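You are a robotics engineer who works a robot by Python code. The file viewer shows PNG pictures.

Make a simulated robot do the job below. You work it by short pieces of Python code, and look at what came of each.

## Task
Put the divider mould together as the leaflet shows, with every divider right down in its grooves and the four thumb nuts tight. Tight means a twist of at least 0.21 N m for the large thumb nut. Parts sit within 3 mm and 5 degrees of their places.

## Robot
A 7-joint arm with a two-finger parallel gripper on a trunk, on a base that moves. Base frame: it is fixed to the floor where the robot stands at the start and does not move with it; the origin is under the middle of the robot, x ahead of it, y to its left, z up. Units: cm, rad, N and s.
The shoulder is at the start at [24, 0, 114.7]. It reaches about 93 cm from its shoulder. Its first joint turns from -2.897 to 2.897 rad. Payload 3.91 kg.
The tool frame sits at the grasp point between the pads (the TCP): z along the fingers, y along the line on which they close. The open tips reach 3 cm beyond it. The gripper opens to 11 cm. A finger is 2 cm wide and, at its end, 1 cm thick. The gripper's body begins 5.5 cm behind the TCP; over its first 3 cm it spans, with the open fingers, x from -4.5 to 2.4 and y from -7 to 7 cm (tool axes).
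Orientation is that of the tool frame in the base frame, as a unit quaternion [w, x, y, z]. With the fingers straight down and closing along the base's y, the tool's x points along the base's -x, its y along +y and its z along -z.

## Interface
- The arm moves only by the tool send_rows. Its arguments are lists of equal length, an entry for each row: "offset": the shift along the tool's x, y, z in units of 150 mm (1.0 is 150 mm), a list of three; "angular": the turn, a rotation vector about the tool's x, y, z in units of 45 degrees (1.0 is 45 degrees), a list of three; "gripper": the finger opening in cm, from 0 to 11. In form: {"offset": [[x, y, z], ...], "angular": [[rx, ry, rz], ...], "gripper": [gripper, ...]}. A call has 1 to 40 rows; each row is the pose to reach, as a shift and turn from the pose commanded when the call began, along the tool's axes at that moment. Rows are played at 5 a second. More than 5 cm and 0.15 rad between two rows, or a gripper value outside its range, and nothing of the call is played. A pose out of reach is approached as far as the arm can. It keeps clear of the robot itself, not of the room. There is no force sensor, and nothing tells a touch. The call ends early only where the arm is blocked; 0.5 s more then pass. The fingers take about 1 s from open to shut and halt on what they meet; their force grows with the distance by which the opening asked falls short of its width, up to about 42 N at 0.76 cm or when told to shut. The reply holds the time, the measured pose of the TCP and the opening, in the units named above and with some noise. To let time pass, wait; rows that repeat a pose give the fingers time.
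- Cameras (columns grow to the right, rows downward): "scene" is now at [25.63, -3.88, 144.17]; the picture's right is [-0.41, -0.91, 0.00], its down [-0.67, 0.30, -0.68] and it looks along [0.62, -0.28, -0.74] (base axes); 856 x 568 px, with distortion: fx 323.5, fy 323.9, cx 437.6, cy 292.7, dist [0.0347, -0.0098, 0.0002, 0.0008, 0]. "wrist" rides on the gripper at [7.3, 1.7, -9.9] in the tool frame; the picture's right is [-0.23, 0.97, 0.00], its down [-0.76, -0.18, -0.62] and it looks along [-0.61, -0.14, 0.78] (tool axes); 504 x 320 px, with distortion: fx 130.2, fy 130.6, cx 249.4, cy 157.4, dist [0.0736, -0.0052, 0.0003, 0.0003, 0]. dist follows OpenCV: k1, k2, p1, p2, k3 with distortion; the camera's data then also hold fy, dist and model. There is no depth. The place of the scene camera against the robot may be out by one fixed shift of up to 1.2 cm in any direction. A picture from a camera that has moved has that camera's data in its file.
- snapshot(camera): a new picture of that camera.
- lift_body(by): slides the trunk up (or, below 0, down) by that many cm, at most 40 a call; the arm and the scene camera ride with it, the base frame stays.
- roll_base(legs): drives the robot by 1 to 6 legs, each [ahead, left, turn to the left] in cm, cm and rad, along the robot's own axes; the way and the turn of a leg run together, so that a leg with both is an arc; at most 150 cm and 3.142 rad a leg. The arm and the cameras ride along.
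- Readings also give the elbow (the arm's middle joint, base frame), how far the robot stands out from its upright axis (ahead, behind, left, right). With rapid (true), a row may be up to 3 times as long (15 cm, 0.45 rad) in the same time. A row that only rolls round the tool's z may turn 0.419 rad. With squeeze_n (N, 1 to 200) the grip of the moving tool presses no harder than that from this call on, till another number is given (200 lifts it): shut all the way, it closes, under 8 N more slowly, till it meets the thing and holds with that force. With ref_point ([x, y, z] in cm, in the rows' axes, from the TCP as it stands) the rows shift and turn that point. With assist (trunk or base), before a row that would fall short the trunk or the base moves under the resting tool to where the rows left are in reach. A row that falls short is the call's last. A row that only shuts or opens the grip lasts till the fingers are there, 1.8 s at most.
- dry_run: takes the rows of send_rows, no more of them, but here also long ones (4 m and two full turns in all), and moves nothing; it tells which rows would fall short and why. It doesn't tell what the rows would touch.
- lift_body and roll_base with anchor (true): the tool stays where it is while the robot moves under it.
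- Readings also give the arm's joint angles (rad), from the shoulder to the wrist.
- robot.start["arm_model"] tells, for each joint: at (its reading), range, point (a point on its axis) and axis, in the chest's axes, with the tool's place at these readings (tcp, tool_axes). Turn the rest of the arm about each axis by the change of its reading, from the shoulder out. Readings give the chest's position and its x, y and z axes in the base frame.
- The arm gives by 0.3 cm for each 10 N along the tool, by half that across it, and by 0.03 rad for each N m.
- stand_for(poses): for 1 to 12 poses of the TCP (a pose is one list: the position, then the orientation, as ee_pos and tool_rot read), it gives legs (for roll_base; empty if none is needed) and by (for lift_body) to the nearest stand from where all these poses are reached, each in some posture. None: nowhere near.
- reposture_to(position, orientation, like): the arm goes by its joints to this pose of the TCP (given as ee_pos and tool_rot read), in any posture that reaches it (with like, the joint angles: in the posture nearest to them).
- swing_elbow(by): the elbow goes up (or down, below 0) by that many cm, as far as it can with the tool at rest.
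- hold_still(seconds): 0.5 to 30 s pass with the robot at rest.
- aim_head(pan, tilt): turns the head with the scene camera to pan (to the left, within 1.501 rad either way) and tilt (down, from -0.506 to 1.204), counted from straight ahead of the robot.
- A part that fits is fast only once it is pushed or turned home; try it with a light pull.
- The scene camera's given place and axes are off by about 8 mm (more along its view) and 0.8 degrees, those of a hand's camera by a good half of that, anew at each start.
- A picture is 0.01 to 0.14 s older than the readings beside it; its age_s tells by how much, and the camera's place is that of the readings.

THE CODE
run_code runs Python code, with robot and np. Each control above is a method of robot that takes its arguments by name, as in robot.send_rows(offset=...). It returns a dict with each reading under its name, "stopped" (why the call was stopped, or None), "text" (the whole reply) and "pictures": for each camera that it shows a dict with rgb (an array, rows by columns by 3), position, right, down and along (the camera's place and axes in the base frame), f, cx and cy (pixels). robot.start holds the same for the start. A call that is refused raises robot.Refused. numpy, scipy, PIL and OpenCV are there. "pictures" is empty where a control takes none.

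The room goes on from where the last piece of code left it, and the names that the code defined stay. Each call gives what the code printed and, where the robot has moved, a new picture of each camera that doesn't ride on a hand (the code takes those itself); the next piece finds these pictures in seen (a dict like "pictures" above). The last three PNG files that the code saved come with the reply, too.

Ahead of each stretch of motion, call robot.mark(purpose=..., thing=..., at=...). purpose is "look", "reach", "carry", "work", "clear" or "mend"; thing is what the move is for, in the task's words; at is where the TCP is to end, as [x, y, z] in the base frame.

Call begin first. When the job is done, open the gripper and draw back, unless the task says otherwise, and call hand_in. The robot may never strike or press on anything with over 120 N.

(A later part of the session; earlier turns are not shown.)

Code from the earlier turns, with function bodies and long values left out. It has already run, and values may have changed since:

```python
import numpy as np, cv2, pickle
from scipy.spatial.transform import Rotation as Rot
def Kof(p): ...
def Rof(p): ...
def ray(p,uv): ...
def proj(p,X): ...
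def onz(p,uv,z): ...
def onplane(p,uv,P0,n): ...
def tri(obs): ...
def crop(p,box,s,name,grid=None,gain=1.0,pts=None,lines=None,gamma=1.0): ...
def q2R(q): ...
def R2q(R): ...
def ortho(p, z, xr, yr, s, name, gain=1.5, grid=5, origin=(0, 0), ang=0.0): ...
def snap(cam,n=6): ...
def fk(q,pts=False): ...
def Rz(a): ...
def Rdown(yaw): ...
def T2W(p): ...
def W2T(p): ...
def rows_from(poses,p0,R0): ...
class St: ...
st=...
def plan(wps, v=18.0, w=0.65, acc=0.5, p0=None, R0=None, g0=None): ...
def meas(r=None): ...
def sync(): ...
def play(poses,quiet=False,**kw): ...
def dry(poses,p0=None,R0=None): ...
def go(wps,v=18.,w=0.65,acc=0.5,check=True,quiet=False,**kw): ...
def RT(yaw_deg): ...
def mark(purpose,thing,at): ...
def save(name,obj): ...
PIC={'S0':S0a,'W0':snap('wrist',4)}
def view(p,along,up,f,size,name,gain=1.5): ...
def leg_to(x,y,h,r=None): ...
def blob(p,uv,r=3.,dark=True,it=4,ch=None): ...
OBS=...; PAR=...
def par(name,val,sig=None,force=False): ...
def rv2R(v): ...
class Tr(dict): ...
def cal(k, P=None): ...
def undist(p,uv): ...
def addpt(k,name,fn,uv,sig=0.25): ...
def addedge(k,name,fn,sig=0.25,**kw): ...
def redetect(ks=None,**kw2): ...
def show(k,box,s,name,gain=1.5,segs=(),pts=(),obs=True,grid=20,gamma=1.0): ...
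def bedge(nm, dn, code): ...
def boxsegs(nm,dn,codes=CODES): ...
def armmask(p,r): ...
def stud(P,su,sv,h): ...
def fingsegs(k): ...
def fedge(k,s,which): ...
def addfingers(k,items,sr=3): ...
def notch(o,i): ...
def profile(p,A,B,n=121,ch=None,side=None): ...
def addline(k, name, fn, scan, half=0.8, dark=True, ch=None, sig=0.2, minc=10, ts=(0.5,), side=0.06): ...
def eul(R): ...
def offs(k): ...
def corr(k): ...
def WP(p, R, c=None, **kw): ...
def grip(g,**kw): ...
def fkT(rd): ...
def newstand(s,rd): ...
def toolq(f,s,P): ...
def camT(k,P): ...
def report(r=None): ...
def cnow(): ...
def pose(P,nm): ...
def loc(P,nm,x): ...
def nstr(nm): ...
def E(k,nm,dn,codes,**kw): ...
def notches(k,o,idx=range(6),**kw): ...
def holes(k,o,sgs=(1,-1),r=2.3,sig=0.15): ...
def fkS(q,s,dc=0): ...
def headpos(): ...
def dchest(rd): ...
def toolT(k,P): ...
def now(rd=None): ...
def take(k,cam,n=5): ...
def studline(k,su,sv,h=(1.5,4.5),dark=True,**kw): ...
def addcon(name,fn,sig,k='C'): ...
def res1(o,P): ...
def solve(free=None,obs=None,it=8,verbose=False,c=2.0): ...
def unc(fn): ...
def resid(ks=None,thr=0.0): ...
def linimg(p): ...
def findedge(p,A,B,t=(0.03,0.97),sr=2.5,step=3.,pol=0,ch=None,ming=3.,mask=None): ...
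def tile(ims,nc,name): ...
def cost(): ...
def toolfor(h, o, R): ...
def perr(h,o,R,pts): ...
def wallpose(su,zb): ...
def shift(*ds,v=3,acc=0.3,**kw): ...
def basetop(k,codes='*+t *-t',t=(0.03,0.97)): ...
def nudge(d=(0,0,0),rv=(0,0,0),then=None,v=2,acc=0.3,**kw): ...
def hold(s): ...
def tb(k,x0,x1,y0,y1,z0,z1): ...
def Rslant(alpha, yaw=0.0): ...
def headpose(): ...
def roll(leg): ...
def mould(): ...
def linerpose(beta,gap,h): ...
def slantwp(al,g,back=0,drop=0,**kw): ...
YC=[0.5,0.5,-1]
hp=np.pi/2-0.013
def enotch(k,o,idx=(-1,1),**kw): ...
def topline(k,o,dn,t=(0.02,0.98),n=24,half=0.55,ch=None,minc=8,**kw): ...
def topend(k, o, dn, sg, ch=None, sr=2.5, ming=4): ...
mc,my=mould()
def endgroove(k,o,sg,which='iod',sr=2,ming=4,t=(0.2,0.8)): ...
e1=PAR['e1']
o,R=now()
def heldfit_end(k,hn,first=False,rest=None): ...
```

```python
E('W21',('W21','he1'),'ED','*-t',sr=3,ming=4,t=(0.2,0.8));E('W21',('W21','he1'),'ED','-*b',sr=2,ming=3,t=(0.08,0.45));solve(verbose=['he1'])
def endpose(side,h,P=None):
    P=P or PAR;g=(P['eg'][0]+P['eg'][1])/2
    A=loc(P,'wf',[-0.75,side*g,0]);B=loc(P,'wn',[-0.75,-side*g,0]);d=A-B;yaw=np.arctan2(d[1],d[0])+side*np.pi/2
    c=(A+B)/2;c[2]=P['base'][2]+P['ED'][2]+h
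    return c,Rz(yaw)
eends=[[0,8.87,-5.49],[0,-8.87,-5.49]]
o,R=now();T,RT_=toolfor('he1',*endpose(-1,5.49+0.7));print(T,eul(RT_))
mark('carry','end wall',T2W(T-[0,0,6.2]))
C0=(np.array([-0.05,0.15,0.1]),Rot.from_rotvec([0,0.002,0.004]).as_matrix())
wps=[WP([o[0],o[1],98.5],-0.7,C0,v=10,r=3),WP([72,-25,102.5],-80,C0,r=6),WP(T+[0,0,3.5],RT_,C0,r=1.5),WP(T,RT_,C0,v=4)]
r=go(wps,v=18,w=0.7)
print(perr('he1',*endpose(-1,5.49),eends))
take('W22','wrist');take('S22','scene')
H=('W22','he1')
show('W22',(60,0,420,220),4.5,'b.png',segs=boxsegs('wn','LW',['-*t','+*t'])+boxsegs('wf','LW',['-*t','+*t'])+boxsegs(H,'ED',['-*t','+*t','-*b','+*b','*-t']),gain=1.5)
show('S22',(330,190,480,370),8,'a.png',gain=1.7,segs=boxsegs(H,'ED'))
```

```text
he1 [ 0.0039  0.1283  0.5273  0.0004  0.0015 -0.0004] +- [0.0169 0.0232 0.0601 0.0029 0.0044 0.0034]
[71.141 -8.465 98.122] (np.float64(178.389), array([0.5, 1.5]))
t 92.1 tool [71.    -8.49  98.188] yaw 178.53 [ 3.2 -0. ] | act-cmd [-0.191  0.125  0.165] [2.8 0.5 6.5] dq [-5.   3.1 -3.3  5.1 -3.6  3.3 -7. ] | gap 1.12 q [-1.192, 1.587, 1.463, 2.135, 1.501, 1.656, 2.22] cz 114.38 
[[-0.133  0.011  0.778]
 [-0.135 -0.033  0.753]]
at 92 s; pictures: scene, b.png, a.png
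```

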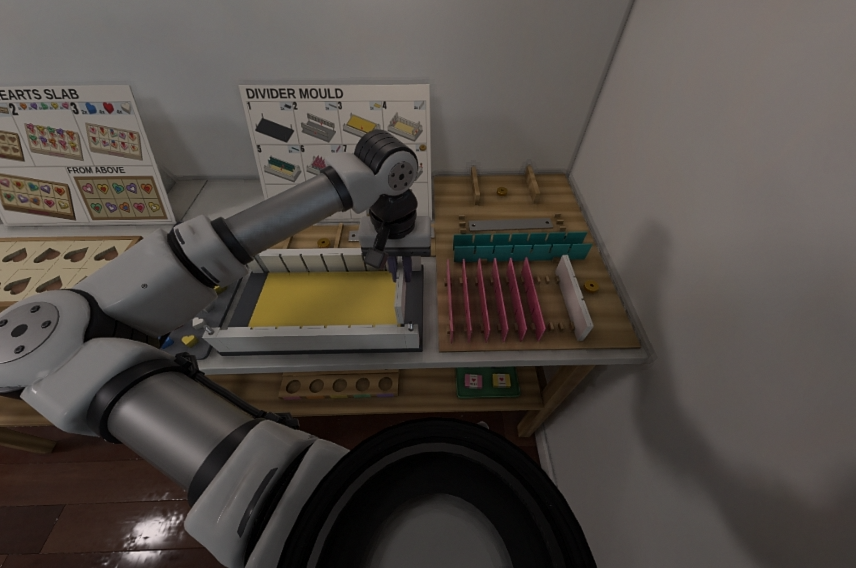

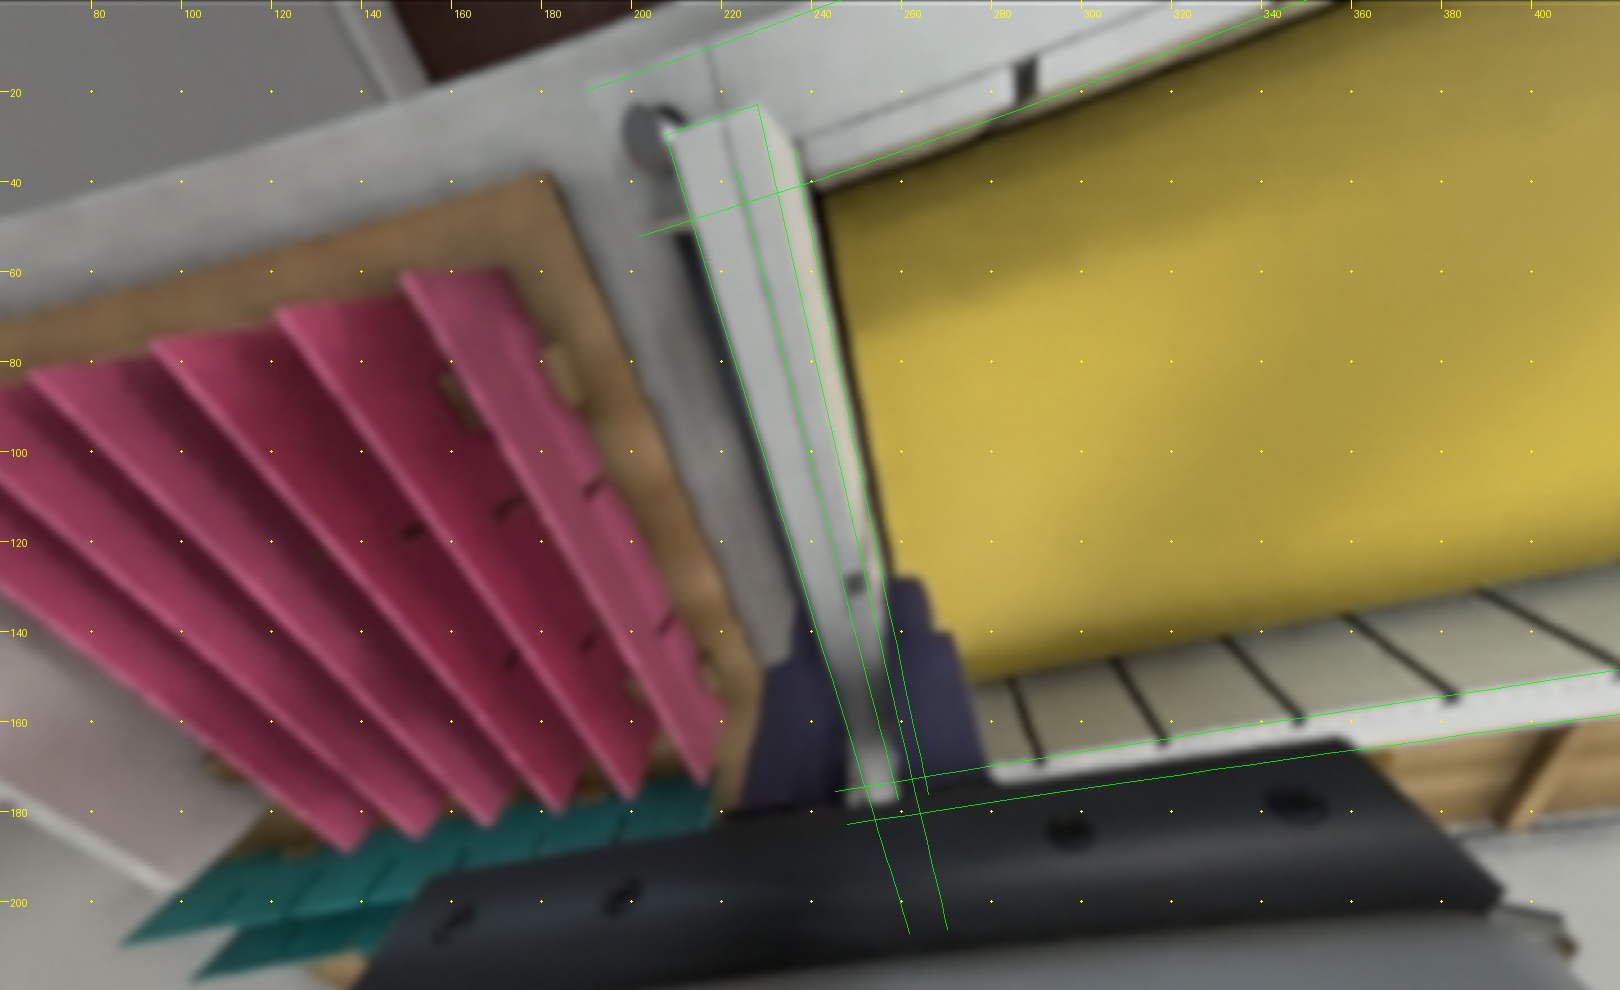

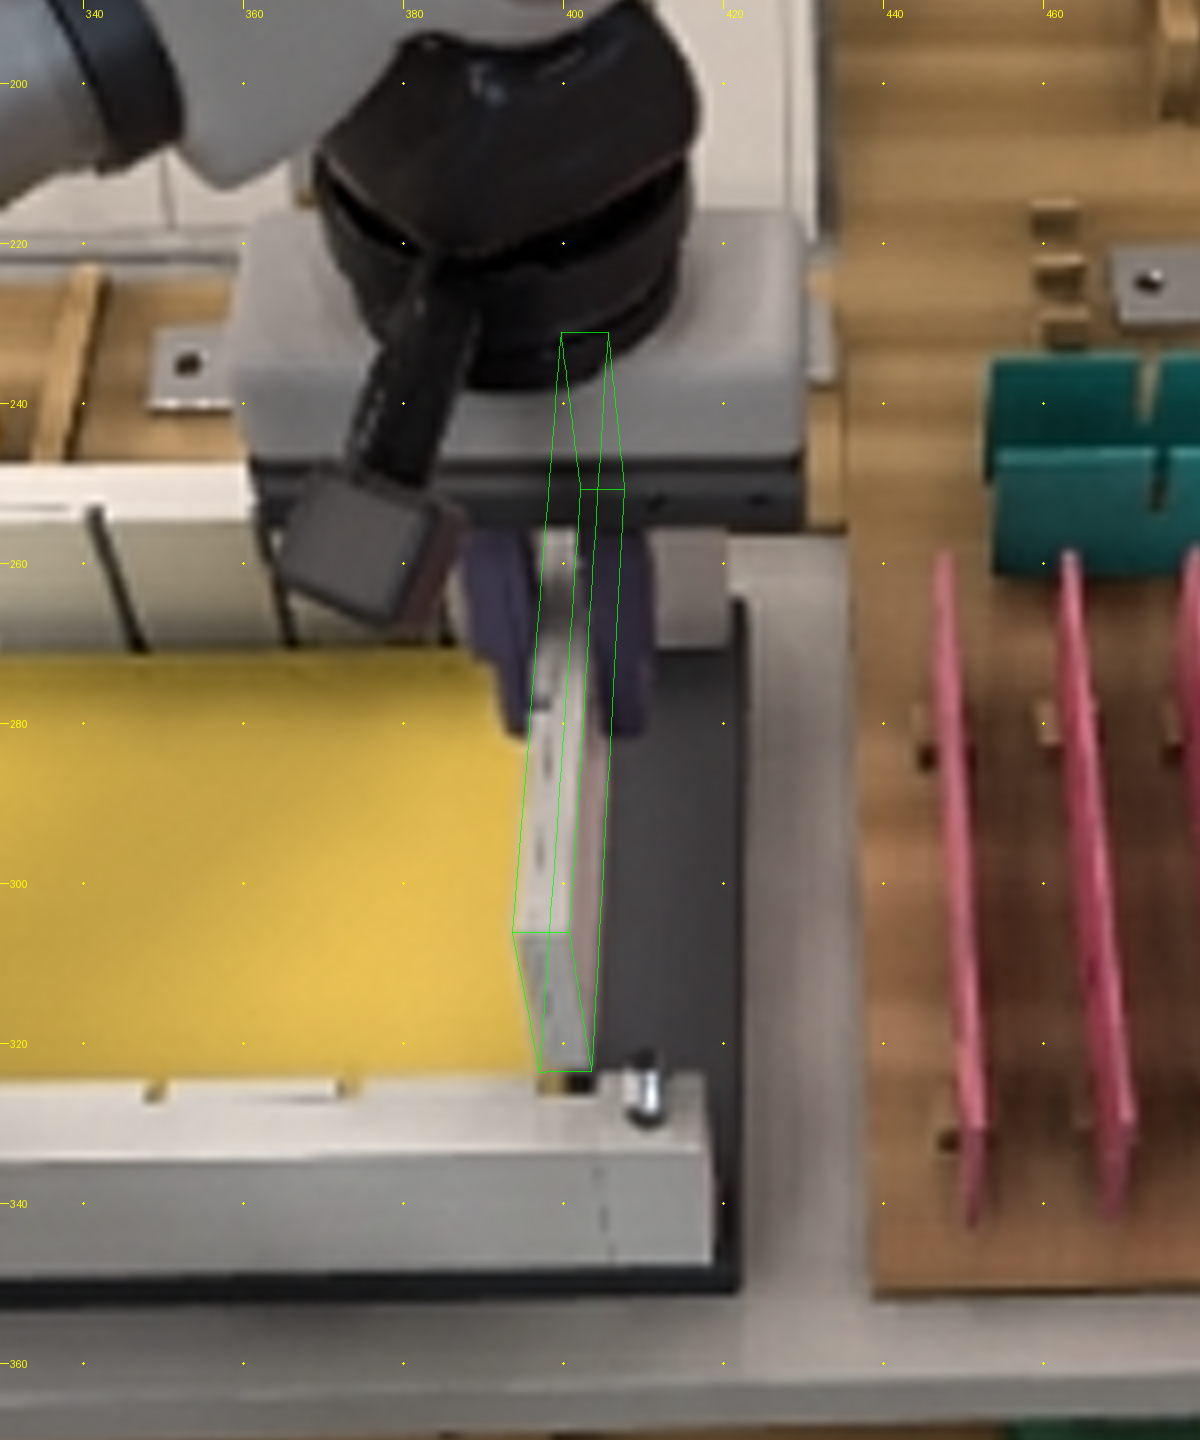

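```python
def mouldobs(k,lw=True,skip=()):
    # notches and top edges of the two long walls
    out=[]
    for w in('wn','wf'):
        out.append(notches(k,w,idx=[i for i in range(6) if (w,i) not in skip],ch=[0,0,1],minc=25))
        if lw: E(k,w,'LW','-*t',sr=1.5,ming=4,ch=[0,0,1])
    return out
H=('W22','he1')
for it in range(2):
    print(mouldobs('W22'));mouldobs('S22');E('S22','wn','LW','+*t +*b',sr=2,ming=4);E('S22','base','BD','-*b',sr=2,ming=6);E('S22','base','BD','*-t',sr=2,ming=6,t=(0.03,0.8))
    E('W22','lin','LD','*-t',sr=2,ming=5,ch=YC);E('W22','wf','LW','+*t',sr=2,ming=5,t=(0.3,0.9))
    E('W22',H,'ED','+*t',sr=2,ming=4,t=(0.15,0.45));E('W22',H,'ED','-*b',sr=2,ming=4,t=(0.08,0.45))
    m=PIC['S22'].pop('mask');E('S22',H,'ED','-*t +*b',sr=2,ming=4,t=(0.03,0.38));E('S22',H,'ED','--* +-*',sr=2,ming=4,t=(0.1,0.9));PIC['S22']['mask']=m
    for i in(1,2,3): topend('W22','c%d'%i,'CD',1,ch=[1,0,0])
    solve()
solve(verbose=['he1','dW22','wn','wf','lin','CD']);resid(['W22','S22']);mc,my=mould()
def eerr(H,side):
    def f(P):
        o,R=endpose(side,P['LW'][2],P);return (loc(P,H,eends)-(o+np.array(eends)@R.T)).ravel()
    a,b=unc(f);print(a.reshape(2,3),'+-',b[:3])
eerr(H,-1);print('liner in mould',(PAR['lin'][:3]-mc)@Rz(my),PAR['lin'][3]-my)
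show('W22',(160,0,420,190),6,'b.png',gain=1.5)
```

```text
[[None, None, None, None, None, 0.4], [None, None, None, 0.46, 0.42, 0.42]]
[[None, None, None, None, None, 0.41], [None, None, None, 0.46, 0.42, 0.42]]
CD [ 0.3    17.9316  5.0381] +- [0.02   0.0425 0.0768]
dW22 [-0.0473 -0.0176  0.0047 -0.      0.0002 -0.0014] +- [0.0366 0.0335 0.0391 0.0009 0.001  0.0008]
he1 [-0.0044  0.1124  0.5352  0.0013  0.002   0.0026] +- [0.0145 0.0213 0.0585 0.0025 0.0043 0.0025]
lin [71.5659  7.2264 87.2746 -0.016 ] +- [0.0608 0.0515 0.0565 0.0034]
wf [81.159   6.8507 92.4584 -0.0204] +- [0.0401 0.0514 0.056  0.0015]
wn [62.0363  7.3813 92.4523  3.1218] +- [0.0349 0.0441 0.0555 0.0012]
W22 wnn5[-0.04] wn-*t[-0.2] wfn3[-0.07] wfn4[-0.16] wfn5[-0.4] wf-*t[-0.32] lin*-t[0.19] wf+*t[-0.13] he1+*t[-0.15] he1-*b[-0.24] c1end1[1.36] c3end1[1.33]
S22 wnn0[0.2] wnn1[0.14] wnn2[0.05] wnn3[0.09] wnn4[-0.03] wnn5[0.02] wn-*t[0.13] wfn2[0.06] wfn3[0.09] wf-*t[0.13] wn+*t[0.07] wn+*b[0.] base-*b[-0.05] base*-t[0.17] he1-*t[-0.01] he1+*b[-0.17] he1--*[0.14] he1+-*[0.23]
[[-0.229 -0.015  0.79 ]
 [-0.23  -0.046  0.765]] +- [0.029 0.04  0.076]
liner in mould [-0.034  0.11   0.304] 0.0040849884860885664
at 92 s; pictures: b.png
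```

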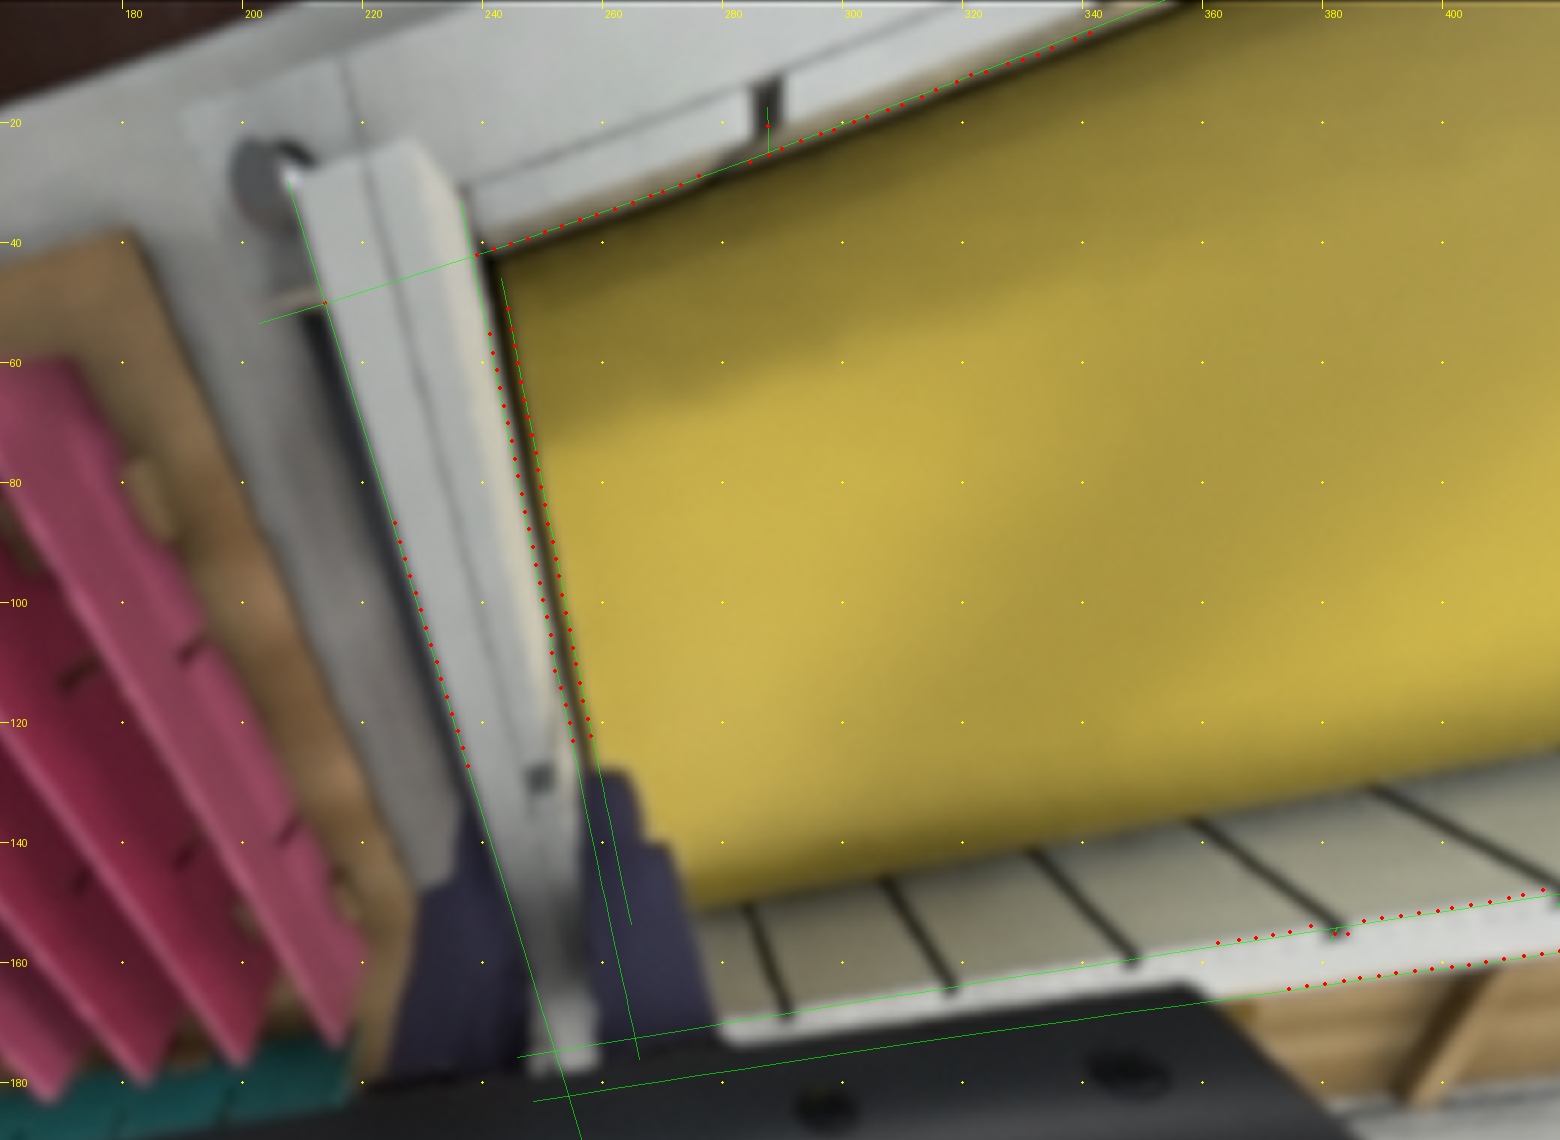

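```python
OBS[:]=[o for o in OBS if not(o['k']=='W22' and o['name'] in('wn-*t','c1end1','c2end1','c3end1'))]
solve();eerr(H,-1);mc,my=mould()
r=shift([0.08,0.015,-0.35],[0,0,-0.9],v=1.5)
print(perr('he1',*endpose(-1,5.49),eends))
```

```text
[[-0.043  0.026  0.722]
 [-0.044 -0.026  0.692]] +- [0.05  0.041 0.077]
t 93.6 tool [71.121 -8.456 96.837] yaw 178.47 [-0.1  1.2] | act-cmd [-0.15   0.144  0.065] [-0.6  1.8  5.3] dq [-5.6  0.4 -1.7  2.9 -3.3  1.6 -2.9] | gap 1.12 q [-1.194, 1.571, 1.491, 2.135, 1.527, 1.639, 2.225] cz 114.38 
[[-0.001  0.042 -0.581]
 [-0.002 -0.002 -0.597]]
at 94 s; pictures: scene
```

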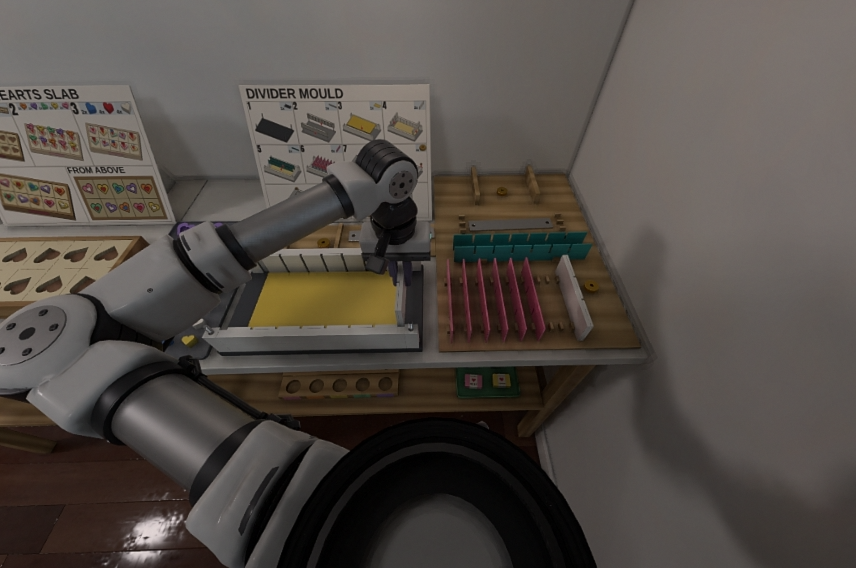

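```python
r=shift([0,0,-5.25],v=4.5,acc=0.5)
print(perr('he1',*endpose(-1,0),eends))
take('W23','wrist',3);take('S23','scene',4)
H=('W23','he1')
show('W23',(130,0,420,200),5,'b.png',segs=boxsegs('wn','LW',['-*t','+*t'])+boxsegs(H,'ED',['-*t','+*t','-*b','+*b','*-t'])+boxsegs('lin','LD',['*-t','-*t']),gain=1.5)
```

```text
t 95.5 tool [71.01  -8.57  91.949] yaw 178.51 [3.  1.2] | act-cmd [-0.262  0.03   0.427] [2.5 1.7 6.2] dq [ -3.8   6.   -8.2   8.3  -9.4   7.2 -10.3] | gap 1.12 q [-1.194, 1.518, 1.6, 2.138, 1.632, 1.578, 2.222] cz 114.5 
[[-0.112 -0.048  0.02 ]
 [-0.114 -0.108  0.005]]
at 96 s; pictures: scene, b.png
```

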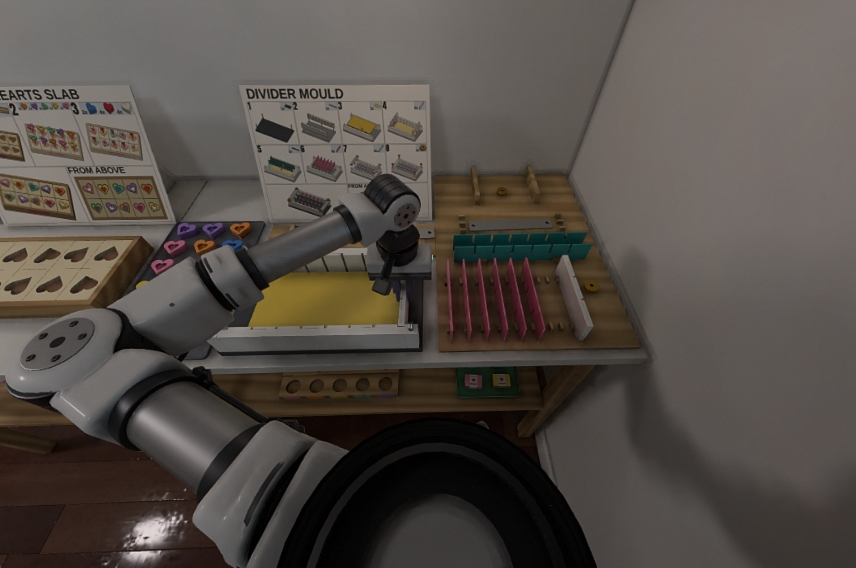

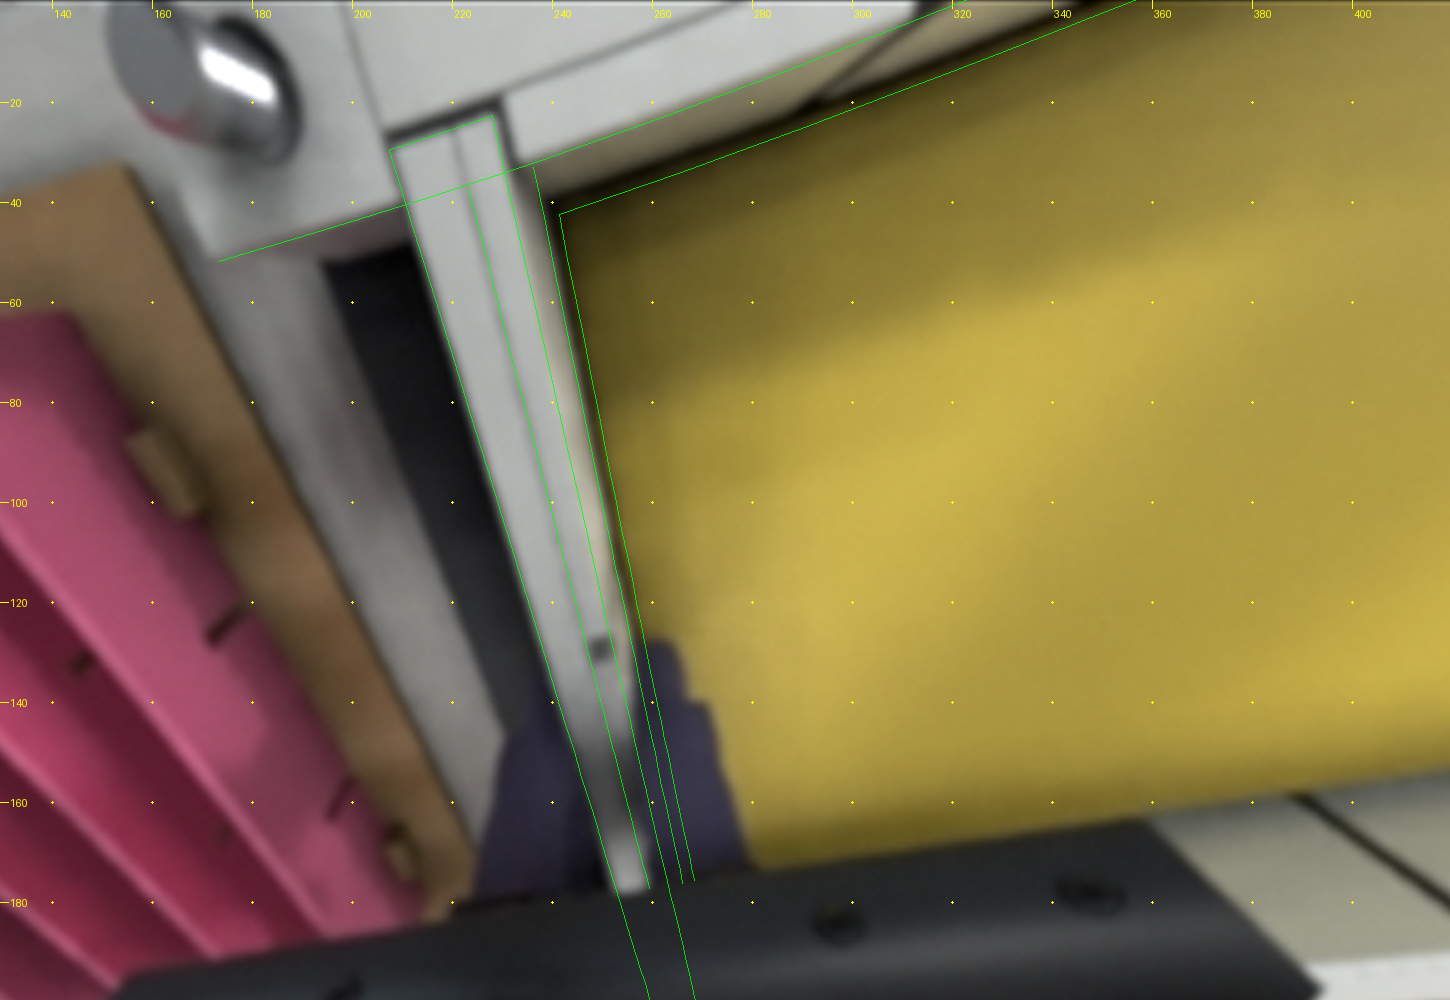

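```python
o_,R_=pose(PAR,H);par('er',[o_[0],o_[1],o_[2],np.arctan2(R_[1,0],R_[0,0])],[0.2,0.2,1,0.01],force=True);addcon('erz',lambda P:P['er'][2]-P['base'][2]-P['ED'][2],0.01)
def M(x): return mc+Rz(my)@np.array(x,float)
o,R=now()
mark('clear','end wall',T2W([o[0],o[1],98]))
r=play([(st.p+T2W([0,0,0.3]),st.R,2.4)],quiet=True)
mark('reach','liner',T2W(M([0,16.6,3.15])))
C0=(np.array([-0.1,0.15,0.12]),Rot.from_rotvec([0,0.002,0.004]).as_matrix())
ym=np.degrees(my)
wps=[WP([o[0],o[1],98],178.5,C0,v=12,r=2.5),WP(M([0,5,12.5]),-130,C0,r=6,g=1),WP(M([0,16.7,10.5]),-90+ym,C0,r=3,g=0),WP(M([0,16.7,3.6]),-90+ym,C0,v=8)]
r=go(wps,v=18,w=0.7,squeeze_n=10)
take('W24','wrist',4);take('S24','scene',4)
for it in range(2):
    E('W24','lin','LD','*+t',sr=3,ming=5,ch=YC);E('W24','lin','LD','+*t -*t',sr=2,ming=5,ch=YC);print(mouldobs('W24',lw=False));E('W24','wn','LW','-*t',sr=2,ming=4);E('W24','wf','LW','-*t',sr=2,ming=4);E('W24','base','BD','*+t',sr=2,ming=4,t=(0.15,0.85))
    E('S24','er','ED','-*t +*t',sr=1.5,ming=4,t=(0.1,0.9));enotch('S24','er');mouldobs('S24')
    solve()
solve(verbose=['lin','er','dW24']);resid(['W24','S24']);mc,my=mould();print('liner in mould',(PAR['lin'][:3]-mc)@Rz(my),PAR['lin'][3]-my,'tool',(toolT('W24',PAR)[0]-mc)@Rz(my))
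show('W24',(0,0,504,320),3,'b.png',gain=1.5)
```

```text
t 101.0 tool [71.804 23.794 90.652] yaw -91.23 [2.6 3. ] | act-cmd [-0.231  0.118  0.201] [2.6 5.  3.3] dq [-3.6  4.4 -0.6  2.7 -2.   5.8 -2.3] | gap 0.0 q [-1.529, 1.518, 1.597, 1.58, 1.627, 1.548, 1.539] cz 114.26 
[[0.42, None, None, None, None, None], [None, None, None, None, None, 0.43]]
[[0.42, None, None, None, None, None], [None, None, None, None, None, 0.44]]
dW24 [ 0.0029  0.0685 -0.0177  0.0008  0.      0.0001] +- [0.0373 0.0345 0.0325 0.0009 0.001  0.0008]
er [71.2632 -8.4932 92.4517 -1.5957] +- [0.057  0.0468 0.0642 0.0044]
lin [71.601   7.2436 87.2778 -0.0205] +- [0.039  0.0469 0.0548 0.002 ]
W24 lin*+t[0.03] lin+*t[0.04] lin-*t[-0.02] wnn0[0.02] wfn5[-0.06] wn-*t[0.04] wf-*t[0.04] base*+t[0.28]
S24 er-*t[0.07] er+*t[-0.06] ern-1[0.05] ern1[-0.09] wnn0[0.11] wnn1[-0.02] wnn2[-0.02] wnn3[-0.05] wnn4[-0.08] wnn5[0.09] wn-*t[0.07] wfn0[-0.05] wfn1[0.02] wfn2[0.02] wfn3[0.03] wfn4[-0.09] wfn5[0.09] wf-*t[0.01]
liner in mould [-0.001  0.119  0.304] 0.00040590268420936243 tool [-0.142 16.785  3.661]
at 101 s; pictures: scene, b.png
```

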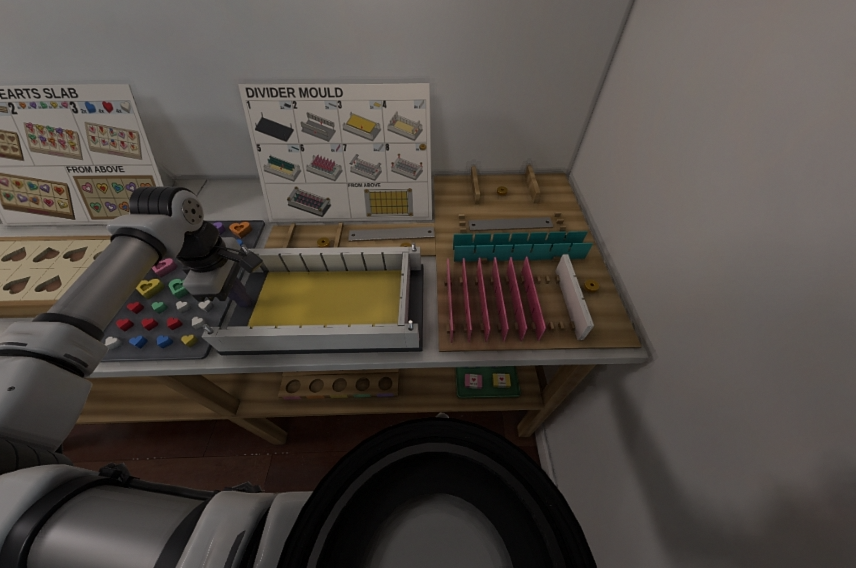

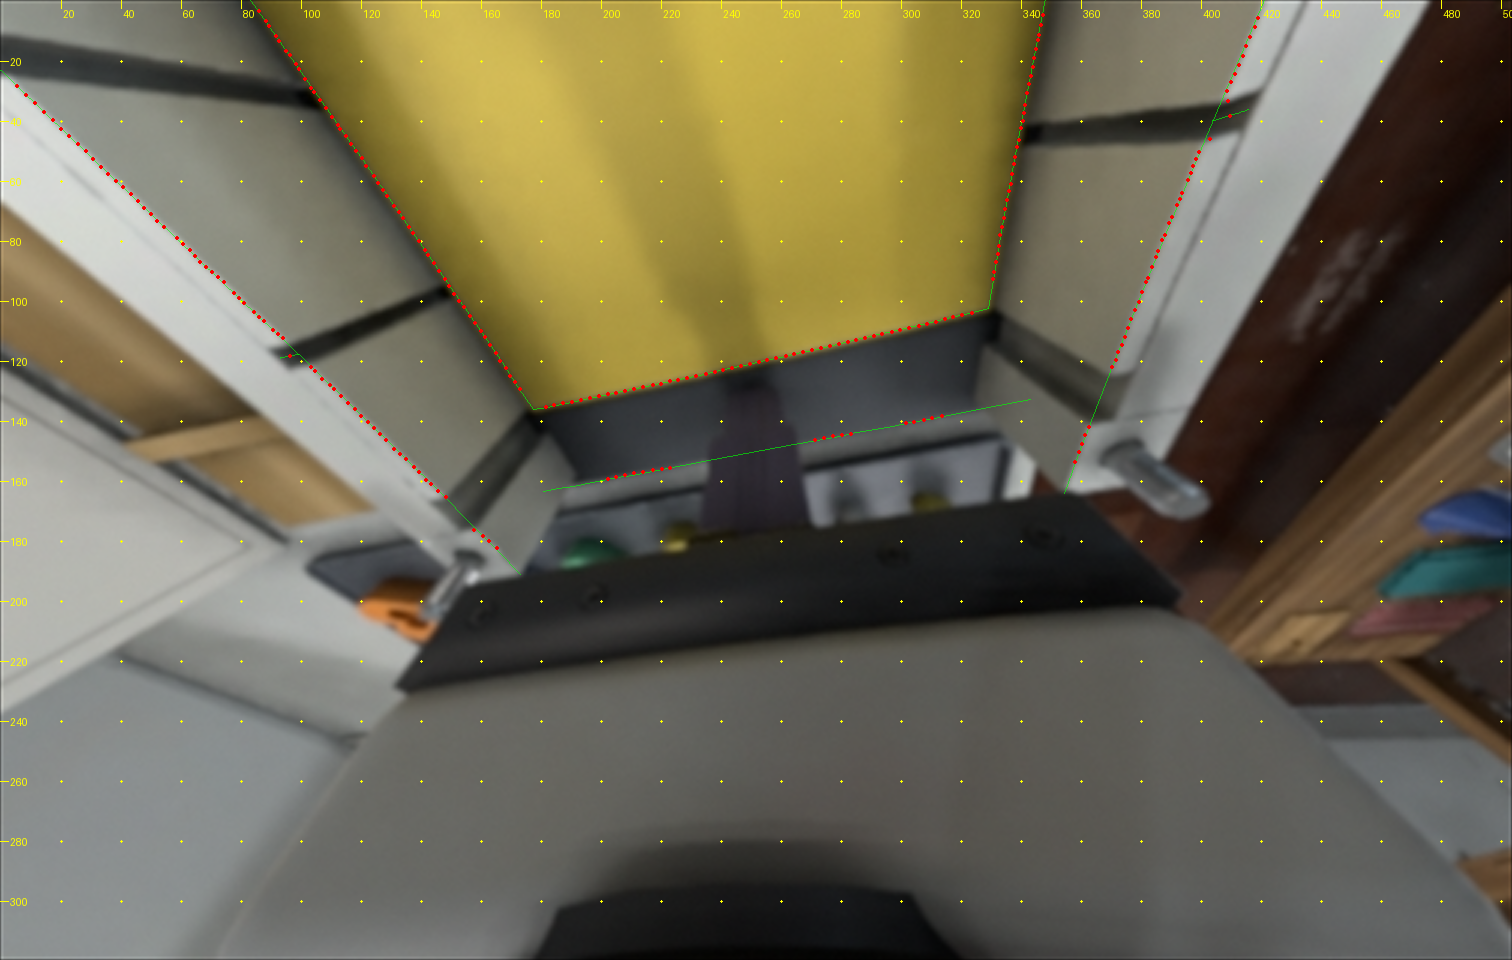

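```python
mark('work','liner',T2W(M([0,15.75,3.1])))
r=shift([0.05,-0.3,-0.53],[0,-0.72,0],v=1.5)
print('tool',(now()[0]-mc)@Rz(my))
take('W25','wrist',4)
par('lin2',PAR['lin'].copy(),[0.3,0.5,1,0.01],force=True);addcon('lin2z',lambda P:P['lin2'][2]-P['base'][2]-0.3,0.01)
for it in range(2):
    E('W25','lin2','LD','*+t',sr=3,ming=5,ch=YC);E('W25','lin2','LD','+*t -*t',sr=2,ming=5,ch=YC);mouldobs('W25',lw=False);E('W25','wn','LW','-*t',sr=2,ming=4);E('W25','wf','LW','-*t',sr=2,ming=4);E('W25','base','BD','*+t',sr=2,ming=4,t=(0.15,0.85))
    solve()
resid(['W25']);mc,my=mould();print('liner in mould',(PAR['lin2'][:3]-mc)@Rz(my),PAR['lin2'][3]-my,'tool',(toolT('W25',PAR)[0]-mc)@Rz(my))
show('W25',(130,60,400,200),6,'b.png',gain=1.8,obs=False)
```

```text
t 102.4 tool [71.787 22.912 90.08 ] yaw -91.08 [3.  0.9] | act-cmd [-0.298  0.257  0.159] [3.  2.9 5.9] dq [-6.6  3.5 -0.5  2.5 -0.7  3.6 -1.8] | gap 0.0 q [-1.531, 1.511, 1.606, 1.607, 1.635, 1.539, 1.511] cz 114.26 
tool [-0.143 15.789  3.106]
W25 lin2*+t[-0.01] lin2+*t[0.02] lin2-*t[-0.02] wnn0[-0.07] wfn5[-0.17] wn-*t[0.04] wf-*t[0.03] base*+t[0.29]
liner in mould [0.021 0.053 0.302] 0.001473368111787339 tool [-0.122 15.906  3.085]
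at 102 s; pictures: scene, b.png
```

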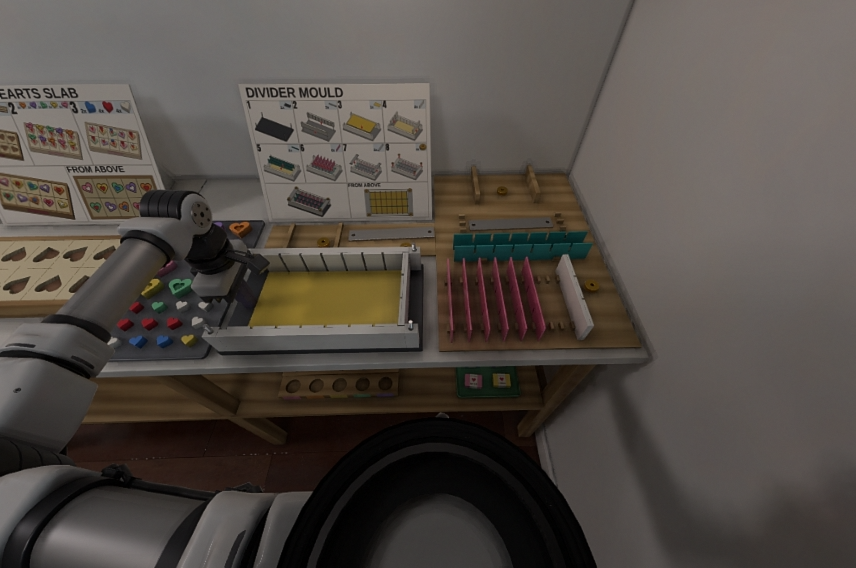

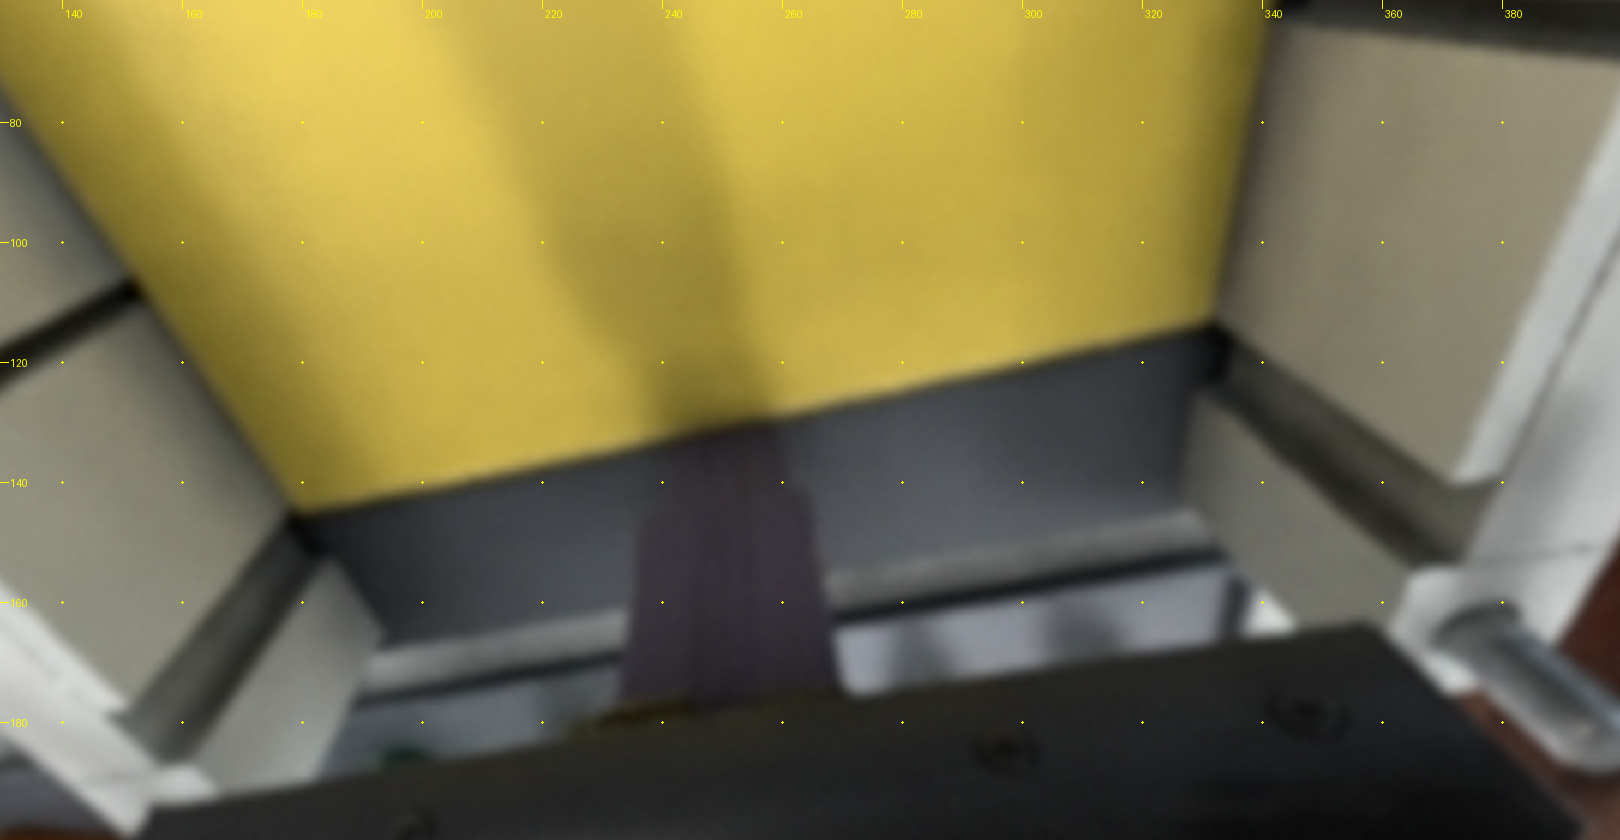

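```python
r=shift([0,-0.12,0],v=0.6)
o,R=now();print('tool',(o-mc)@Rz(my))
take('W26','wrist',3)
mark('reach','end wall',T2W([*PAR['e2'][:2],90.6]))
e2=PAR['e2'];ye=np.degrees(e2[3])-90
C0=(np.array([-0.12,0.15,0.08]),Rot.from_rotvec([0.002,0.003,0.004]).as_matrix())
wps=[WP(o+[0,0.5,1.0],-91,C0,v=4,r=0.4),WP(o+[0,0.5,9],-88,C0,v=14,r=3),WP([72,-10,101],-45,C0,r=8,g=1.5),WP([e2[0],e2[1],101],ye,C0,r=3,g=2.4),WP([e2[0],e2[1],95.2],ye,C0,v=7)]
r=go(wps,v=24,w=0.7)
take('W27','wrist');take('S27','scene',4)
par('lin3',PAR['lin2'].copy(),[0.3,0.5,1,0.01],force=True);addcon('lin3z',lambda P:P['lin3'][2]-P['base'][2]-0.3,0.01)
for it in range(2):
    k='W26';E(k,'lin3','LD','*+t',sr=3,ming=5,ch=YC);E(k,'lin3','LD','+*t -*t',sr=2,ming=5,ch=YC);mouldobs(k,lw=False);E(k,'wn','LW','-*t',sr=2,ming=4);E(k,'wf','LW','-*t',sr=2,ming=4)
    E('W27','e2','ED','-*t +*t',sr=2.5,ming=4);E('W27','e2','ED','*-t',sr=3,ming=4,t=(0.2,0.8));enotch('W27','e2')
    for i in(4,5,6): topline('W27','c%d'%i,'CD',ch=[0,1,0]);topend('W27','c%d'%i,'CD',-1,ch=[1,0,0])
    addpt('W27','nutC',lambda P:P['nutC'],blob(PIC['W27'],proj(cal('W27'),PAR['nutC']),5.5),0.4)
    solve()
solve(verbose=['e2','dW27']);resid(['W26','W27']);mc,my=mould();print('liner in mould',(PAR['lin3'][:3]-mc)@Rz(my),PAR['lin3'][3]-my)
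show('W27',(60,0,400,200),4.5,'b.png',gain=1.7)
```

```text
t 103.1 tool [71.801 22.734 90.056] yaw -91.08 [5.2 1.2] | act-cmd [-0.284  0.198  0.135] [5.2 3.2 5.9] dq [-6.1  3.8  0.5  4.7  1.2  3.2 -4.6] | gap 0.0 q [-1.531, 1.511, 1.607, 1.614, 1.637, 1.539, 1.504] cz 114.26 
tool [-0.132 15.614  3.082]
t 108.5 tool [ 70.9   -42.825  95.087] yaw -0.69 [ 0.7 -0.3] | act-cmd [ 0.147  0.095 -0.033] [2.7 2.7 3.5] dq [-0.2 -0.6  1.2 -5.3 -2.5  2.7  2.4] | gap 2.4 q [-0.274, 1.752, 1.682, 1.82, 1.421, 1.421, -1.513] cz 114.32 
dW27 [-0.0157  0.0118  0.0482  0.     -0.0001  0.0004] +- [0.0276 0.0273 0.0313 0.0009 0.001  0.0008]
e2 [ 70.6392 -42.7628  91.0892   1.559 ] +- [0.0427 0.0395 0.0574 0.0016]
W26 lin3*+t[-0.01] lin3+*t[0.02] lin3-*t[-0.] wnn0[-0.31] wfn5[-0.27] wn-*t[0.05] wf-*t[-0.02]
W27 e2-*t[-0.07] e2+*t[0.05] e2*-t[-0.08] e2n-1[0.15] c4top[-0.02] c4end-1[-0.02] c5top[-0.] c5end-1[0.09] c6top[0.01] c6end-1[0.02] nutC[0.17 0.19]
liner in mould [-0.008 -0.154  0.301] -0.0017215154931963274
at 108 s; pictures: scene, b.png
```

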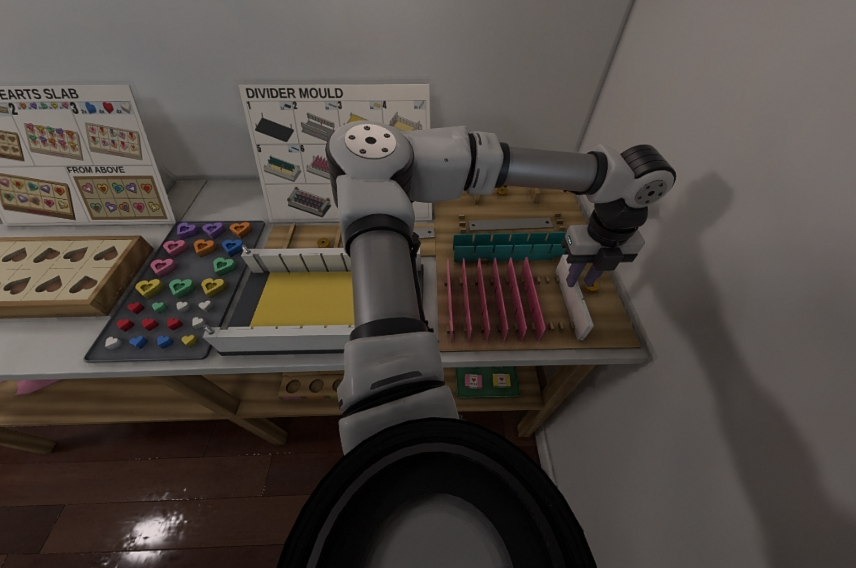

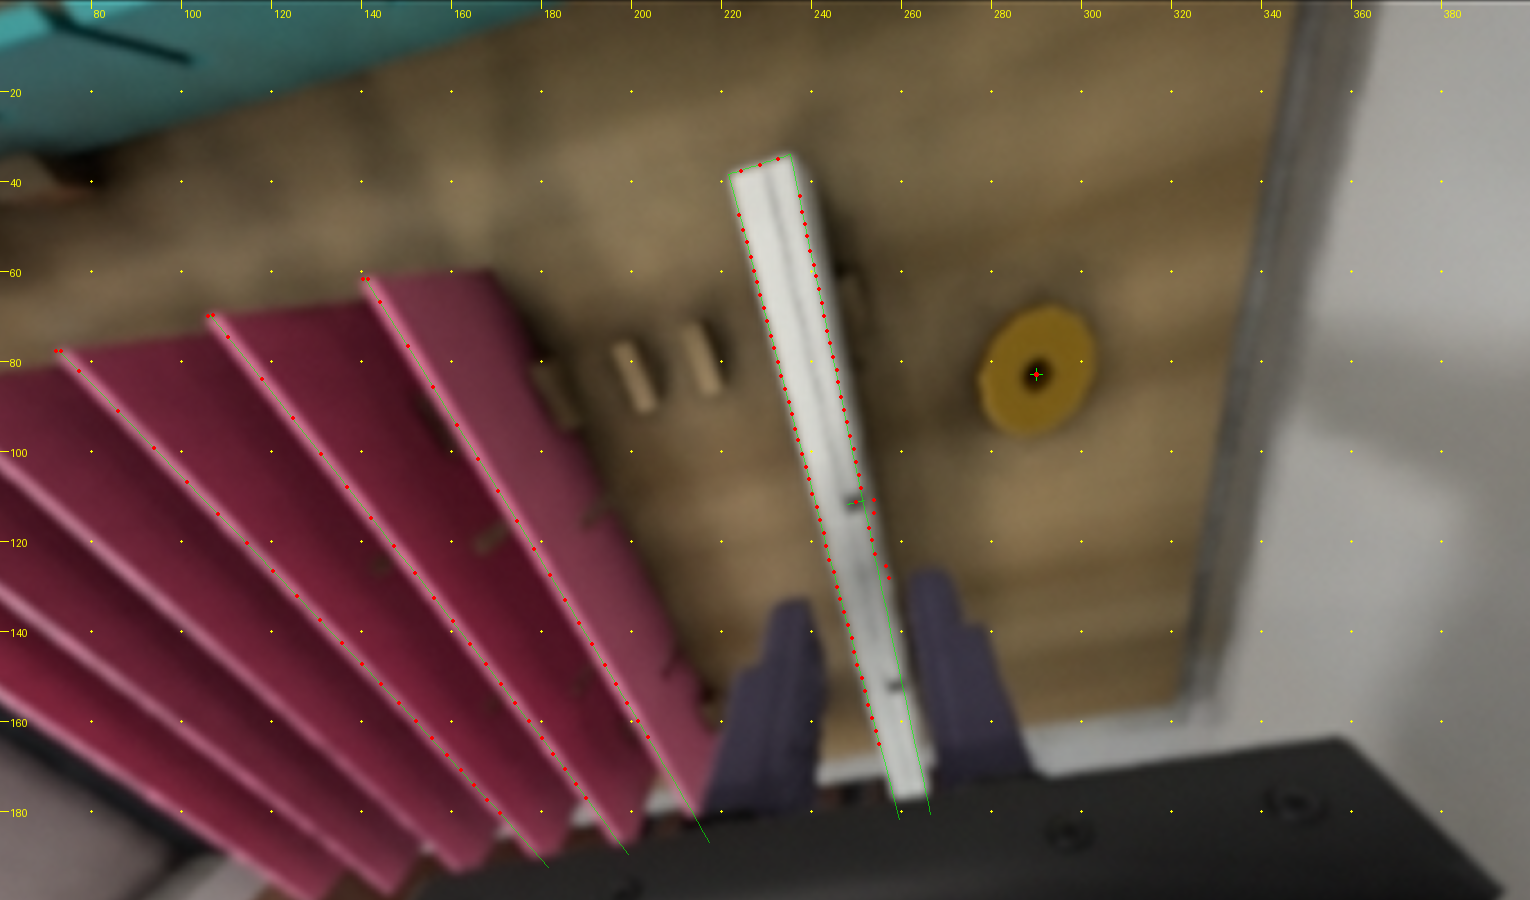

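```python
e2=PAR['e2'];o,R=now()
r=shift([(e2[0]-o[0])*0.6,(e2[1]-o[1])*0.6,-1.5],[0,0,90.6-o[2]+1.5],v=6,acc=0.4,quiet=True)
r=grip(0,squeeze_n=40)
take('W28','wrist',4)
o,R=now();par('he2',[0,o[0]-e2[0],0.5,0,0,0],[0.1,0.3,0.3,0.01,0.02,0.02],force=True);H=('W28','he2')
for it in range(2):
    heldfit_end('W28','he2',True,'e2');E('W28',H,'ED','*-t',sr=3,ming=4,t=(0.2,0.8));E('W28',H,'ED','-*b',sr=2,ming=3,t=(0.08,0.45))
    for i in(5,6): topline('W28','c%d'%i,'CD',ch=[0,1,0])
    addpt('W28','nutC',lambda P:P['nutC'],blob(PIC['W28'],proj(cal('W28'),PAR['nutC']),6),0.5)
    solve()
solve(verbose=['he2','dW28']);resid(['W28'])
T,RT_=toolfor('he2',*endpose(1,5.49+0.7));print(T,eul(RT_))
mark('carry','end wall',T2W(T-[0,0,6.2]))
C0=(np.array([-0.18,0.17,0.15]),Rot.from_rotvec([0.002,0.003,0.004]).as_matrix())
wps=[WP([o[0],o[1],101.5],-0.7,C0,v=11,r=4),WP(T+[0,0,4],RT_,C0,r=3),WP(T,RT_,C0,v=4)]
r=go(wps,v=24,w=0.7)
print(perr('he2',*endpose(1,5.49),eends))
take('W29','wrist');take('S29','scene')
H=('W29','he2')
show('W29',(60,0,420,220),4.5,'b.png',segs=boxsegs('wn','LW',['-*t','+*t'])+boxsegs('wf','LW',['-*t','+*t'])+boxsegs(H,'ED',['-*t','+*t','-*b','+*b','*-t']),gain=1.5)
show('S29',(150,190,330,370),7,'a.png',gain=1.7,segs=boxsegs(H,'ED'))
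```

```text
t 110.9 tool [ 70.516 -42.896  90.556] yaw -0.83 [0.3 0.1] | act-cmd [-0.08  -0.007 -0.07 ] [2.3 3.1 1.2] dq [ 1.6 -1.   1.1 -0.9 -2.   1.6 -1.4] | gap 1.09 q [-0.26, 1.698, 1.756, 1.826, 1.492, 1.361, -1.532] cz 114.32 
dW28 [ 0.0489  0.0474  0.0473  0.0001 -0.0004  0.0004] +- [0.0322 0.0325 0.0329 0.001  0.001  0.001 ]
he2 [-0.0065 -0.037   0.4684  0.0013  0.0016 -0.0048] +- [0.017  0.0212 0.0628 0.0029 0.0044 0.0034]
W28 he2-*t[0.06] he2+*t[-0.09] he2*-t[0.01] he2-*b[0.] c5top[0.04] c6top[0.01] nutC[-0.09 -0.1 ]
[71.894 22.711 98.163] (np.float64(-1.643), array([-4.8, -1.5]))
t 116.7 tool [71.983 22.802 98.223] yaw -1.52 [-3.7 -0.5] | act-cmd [-0.091  0.261  0.21 ] [3.1 4.  6.1] dq [-0.1  4.4 -0.6 -6.  -1.5  5.2 -0.2] | gap 1.09 q [-1.527, 1.662, 1.546, 1.6, 1.475, 1.592, -0.049] cz 114.17 
[[0.083 0.078 0.769]
 [0.084 0.115 0.751]]
at 117 s; pictures: scene, b.png, a.png
```

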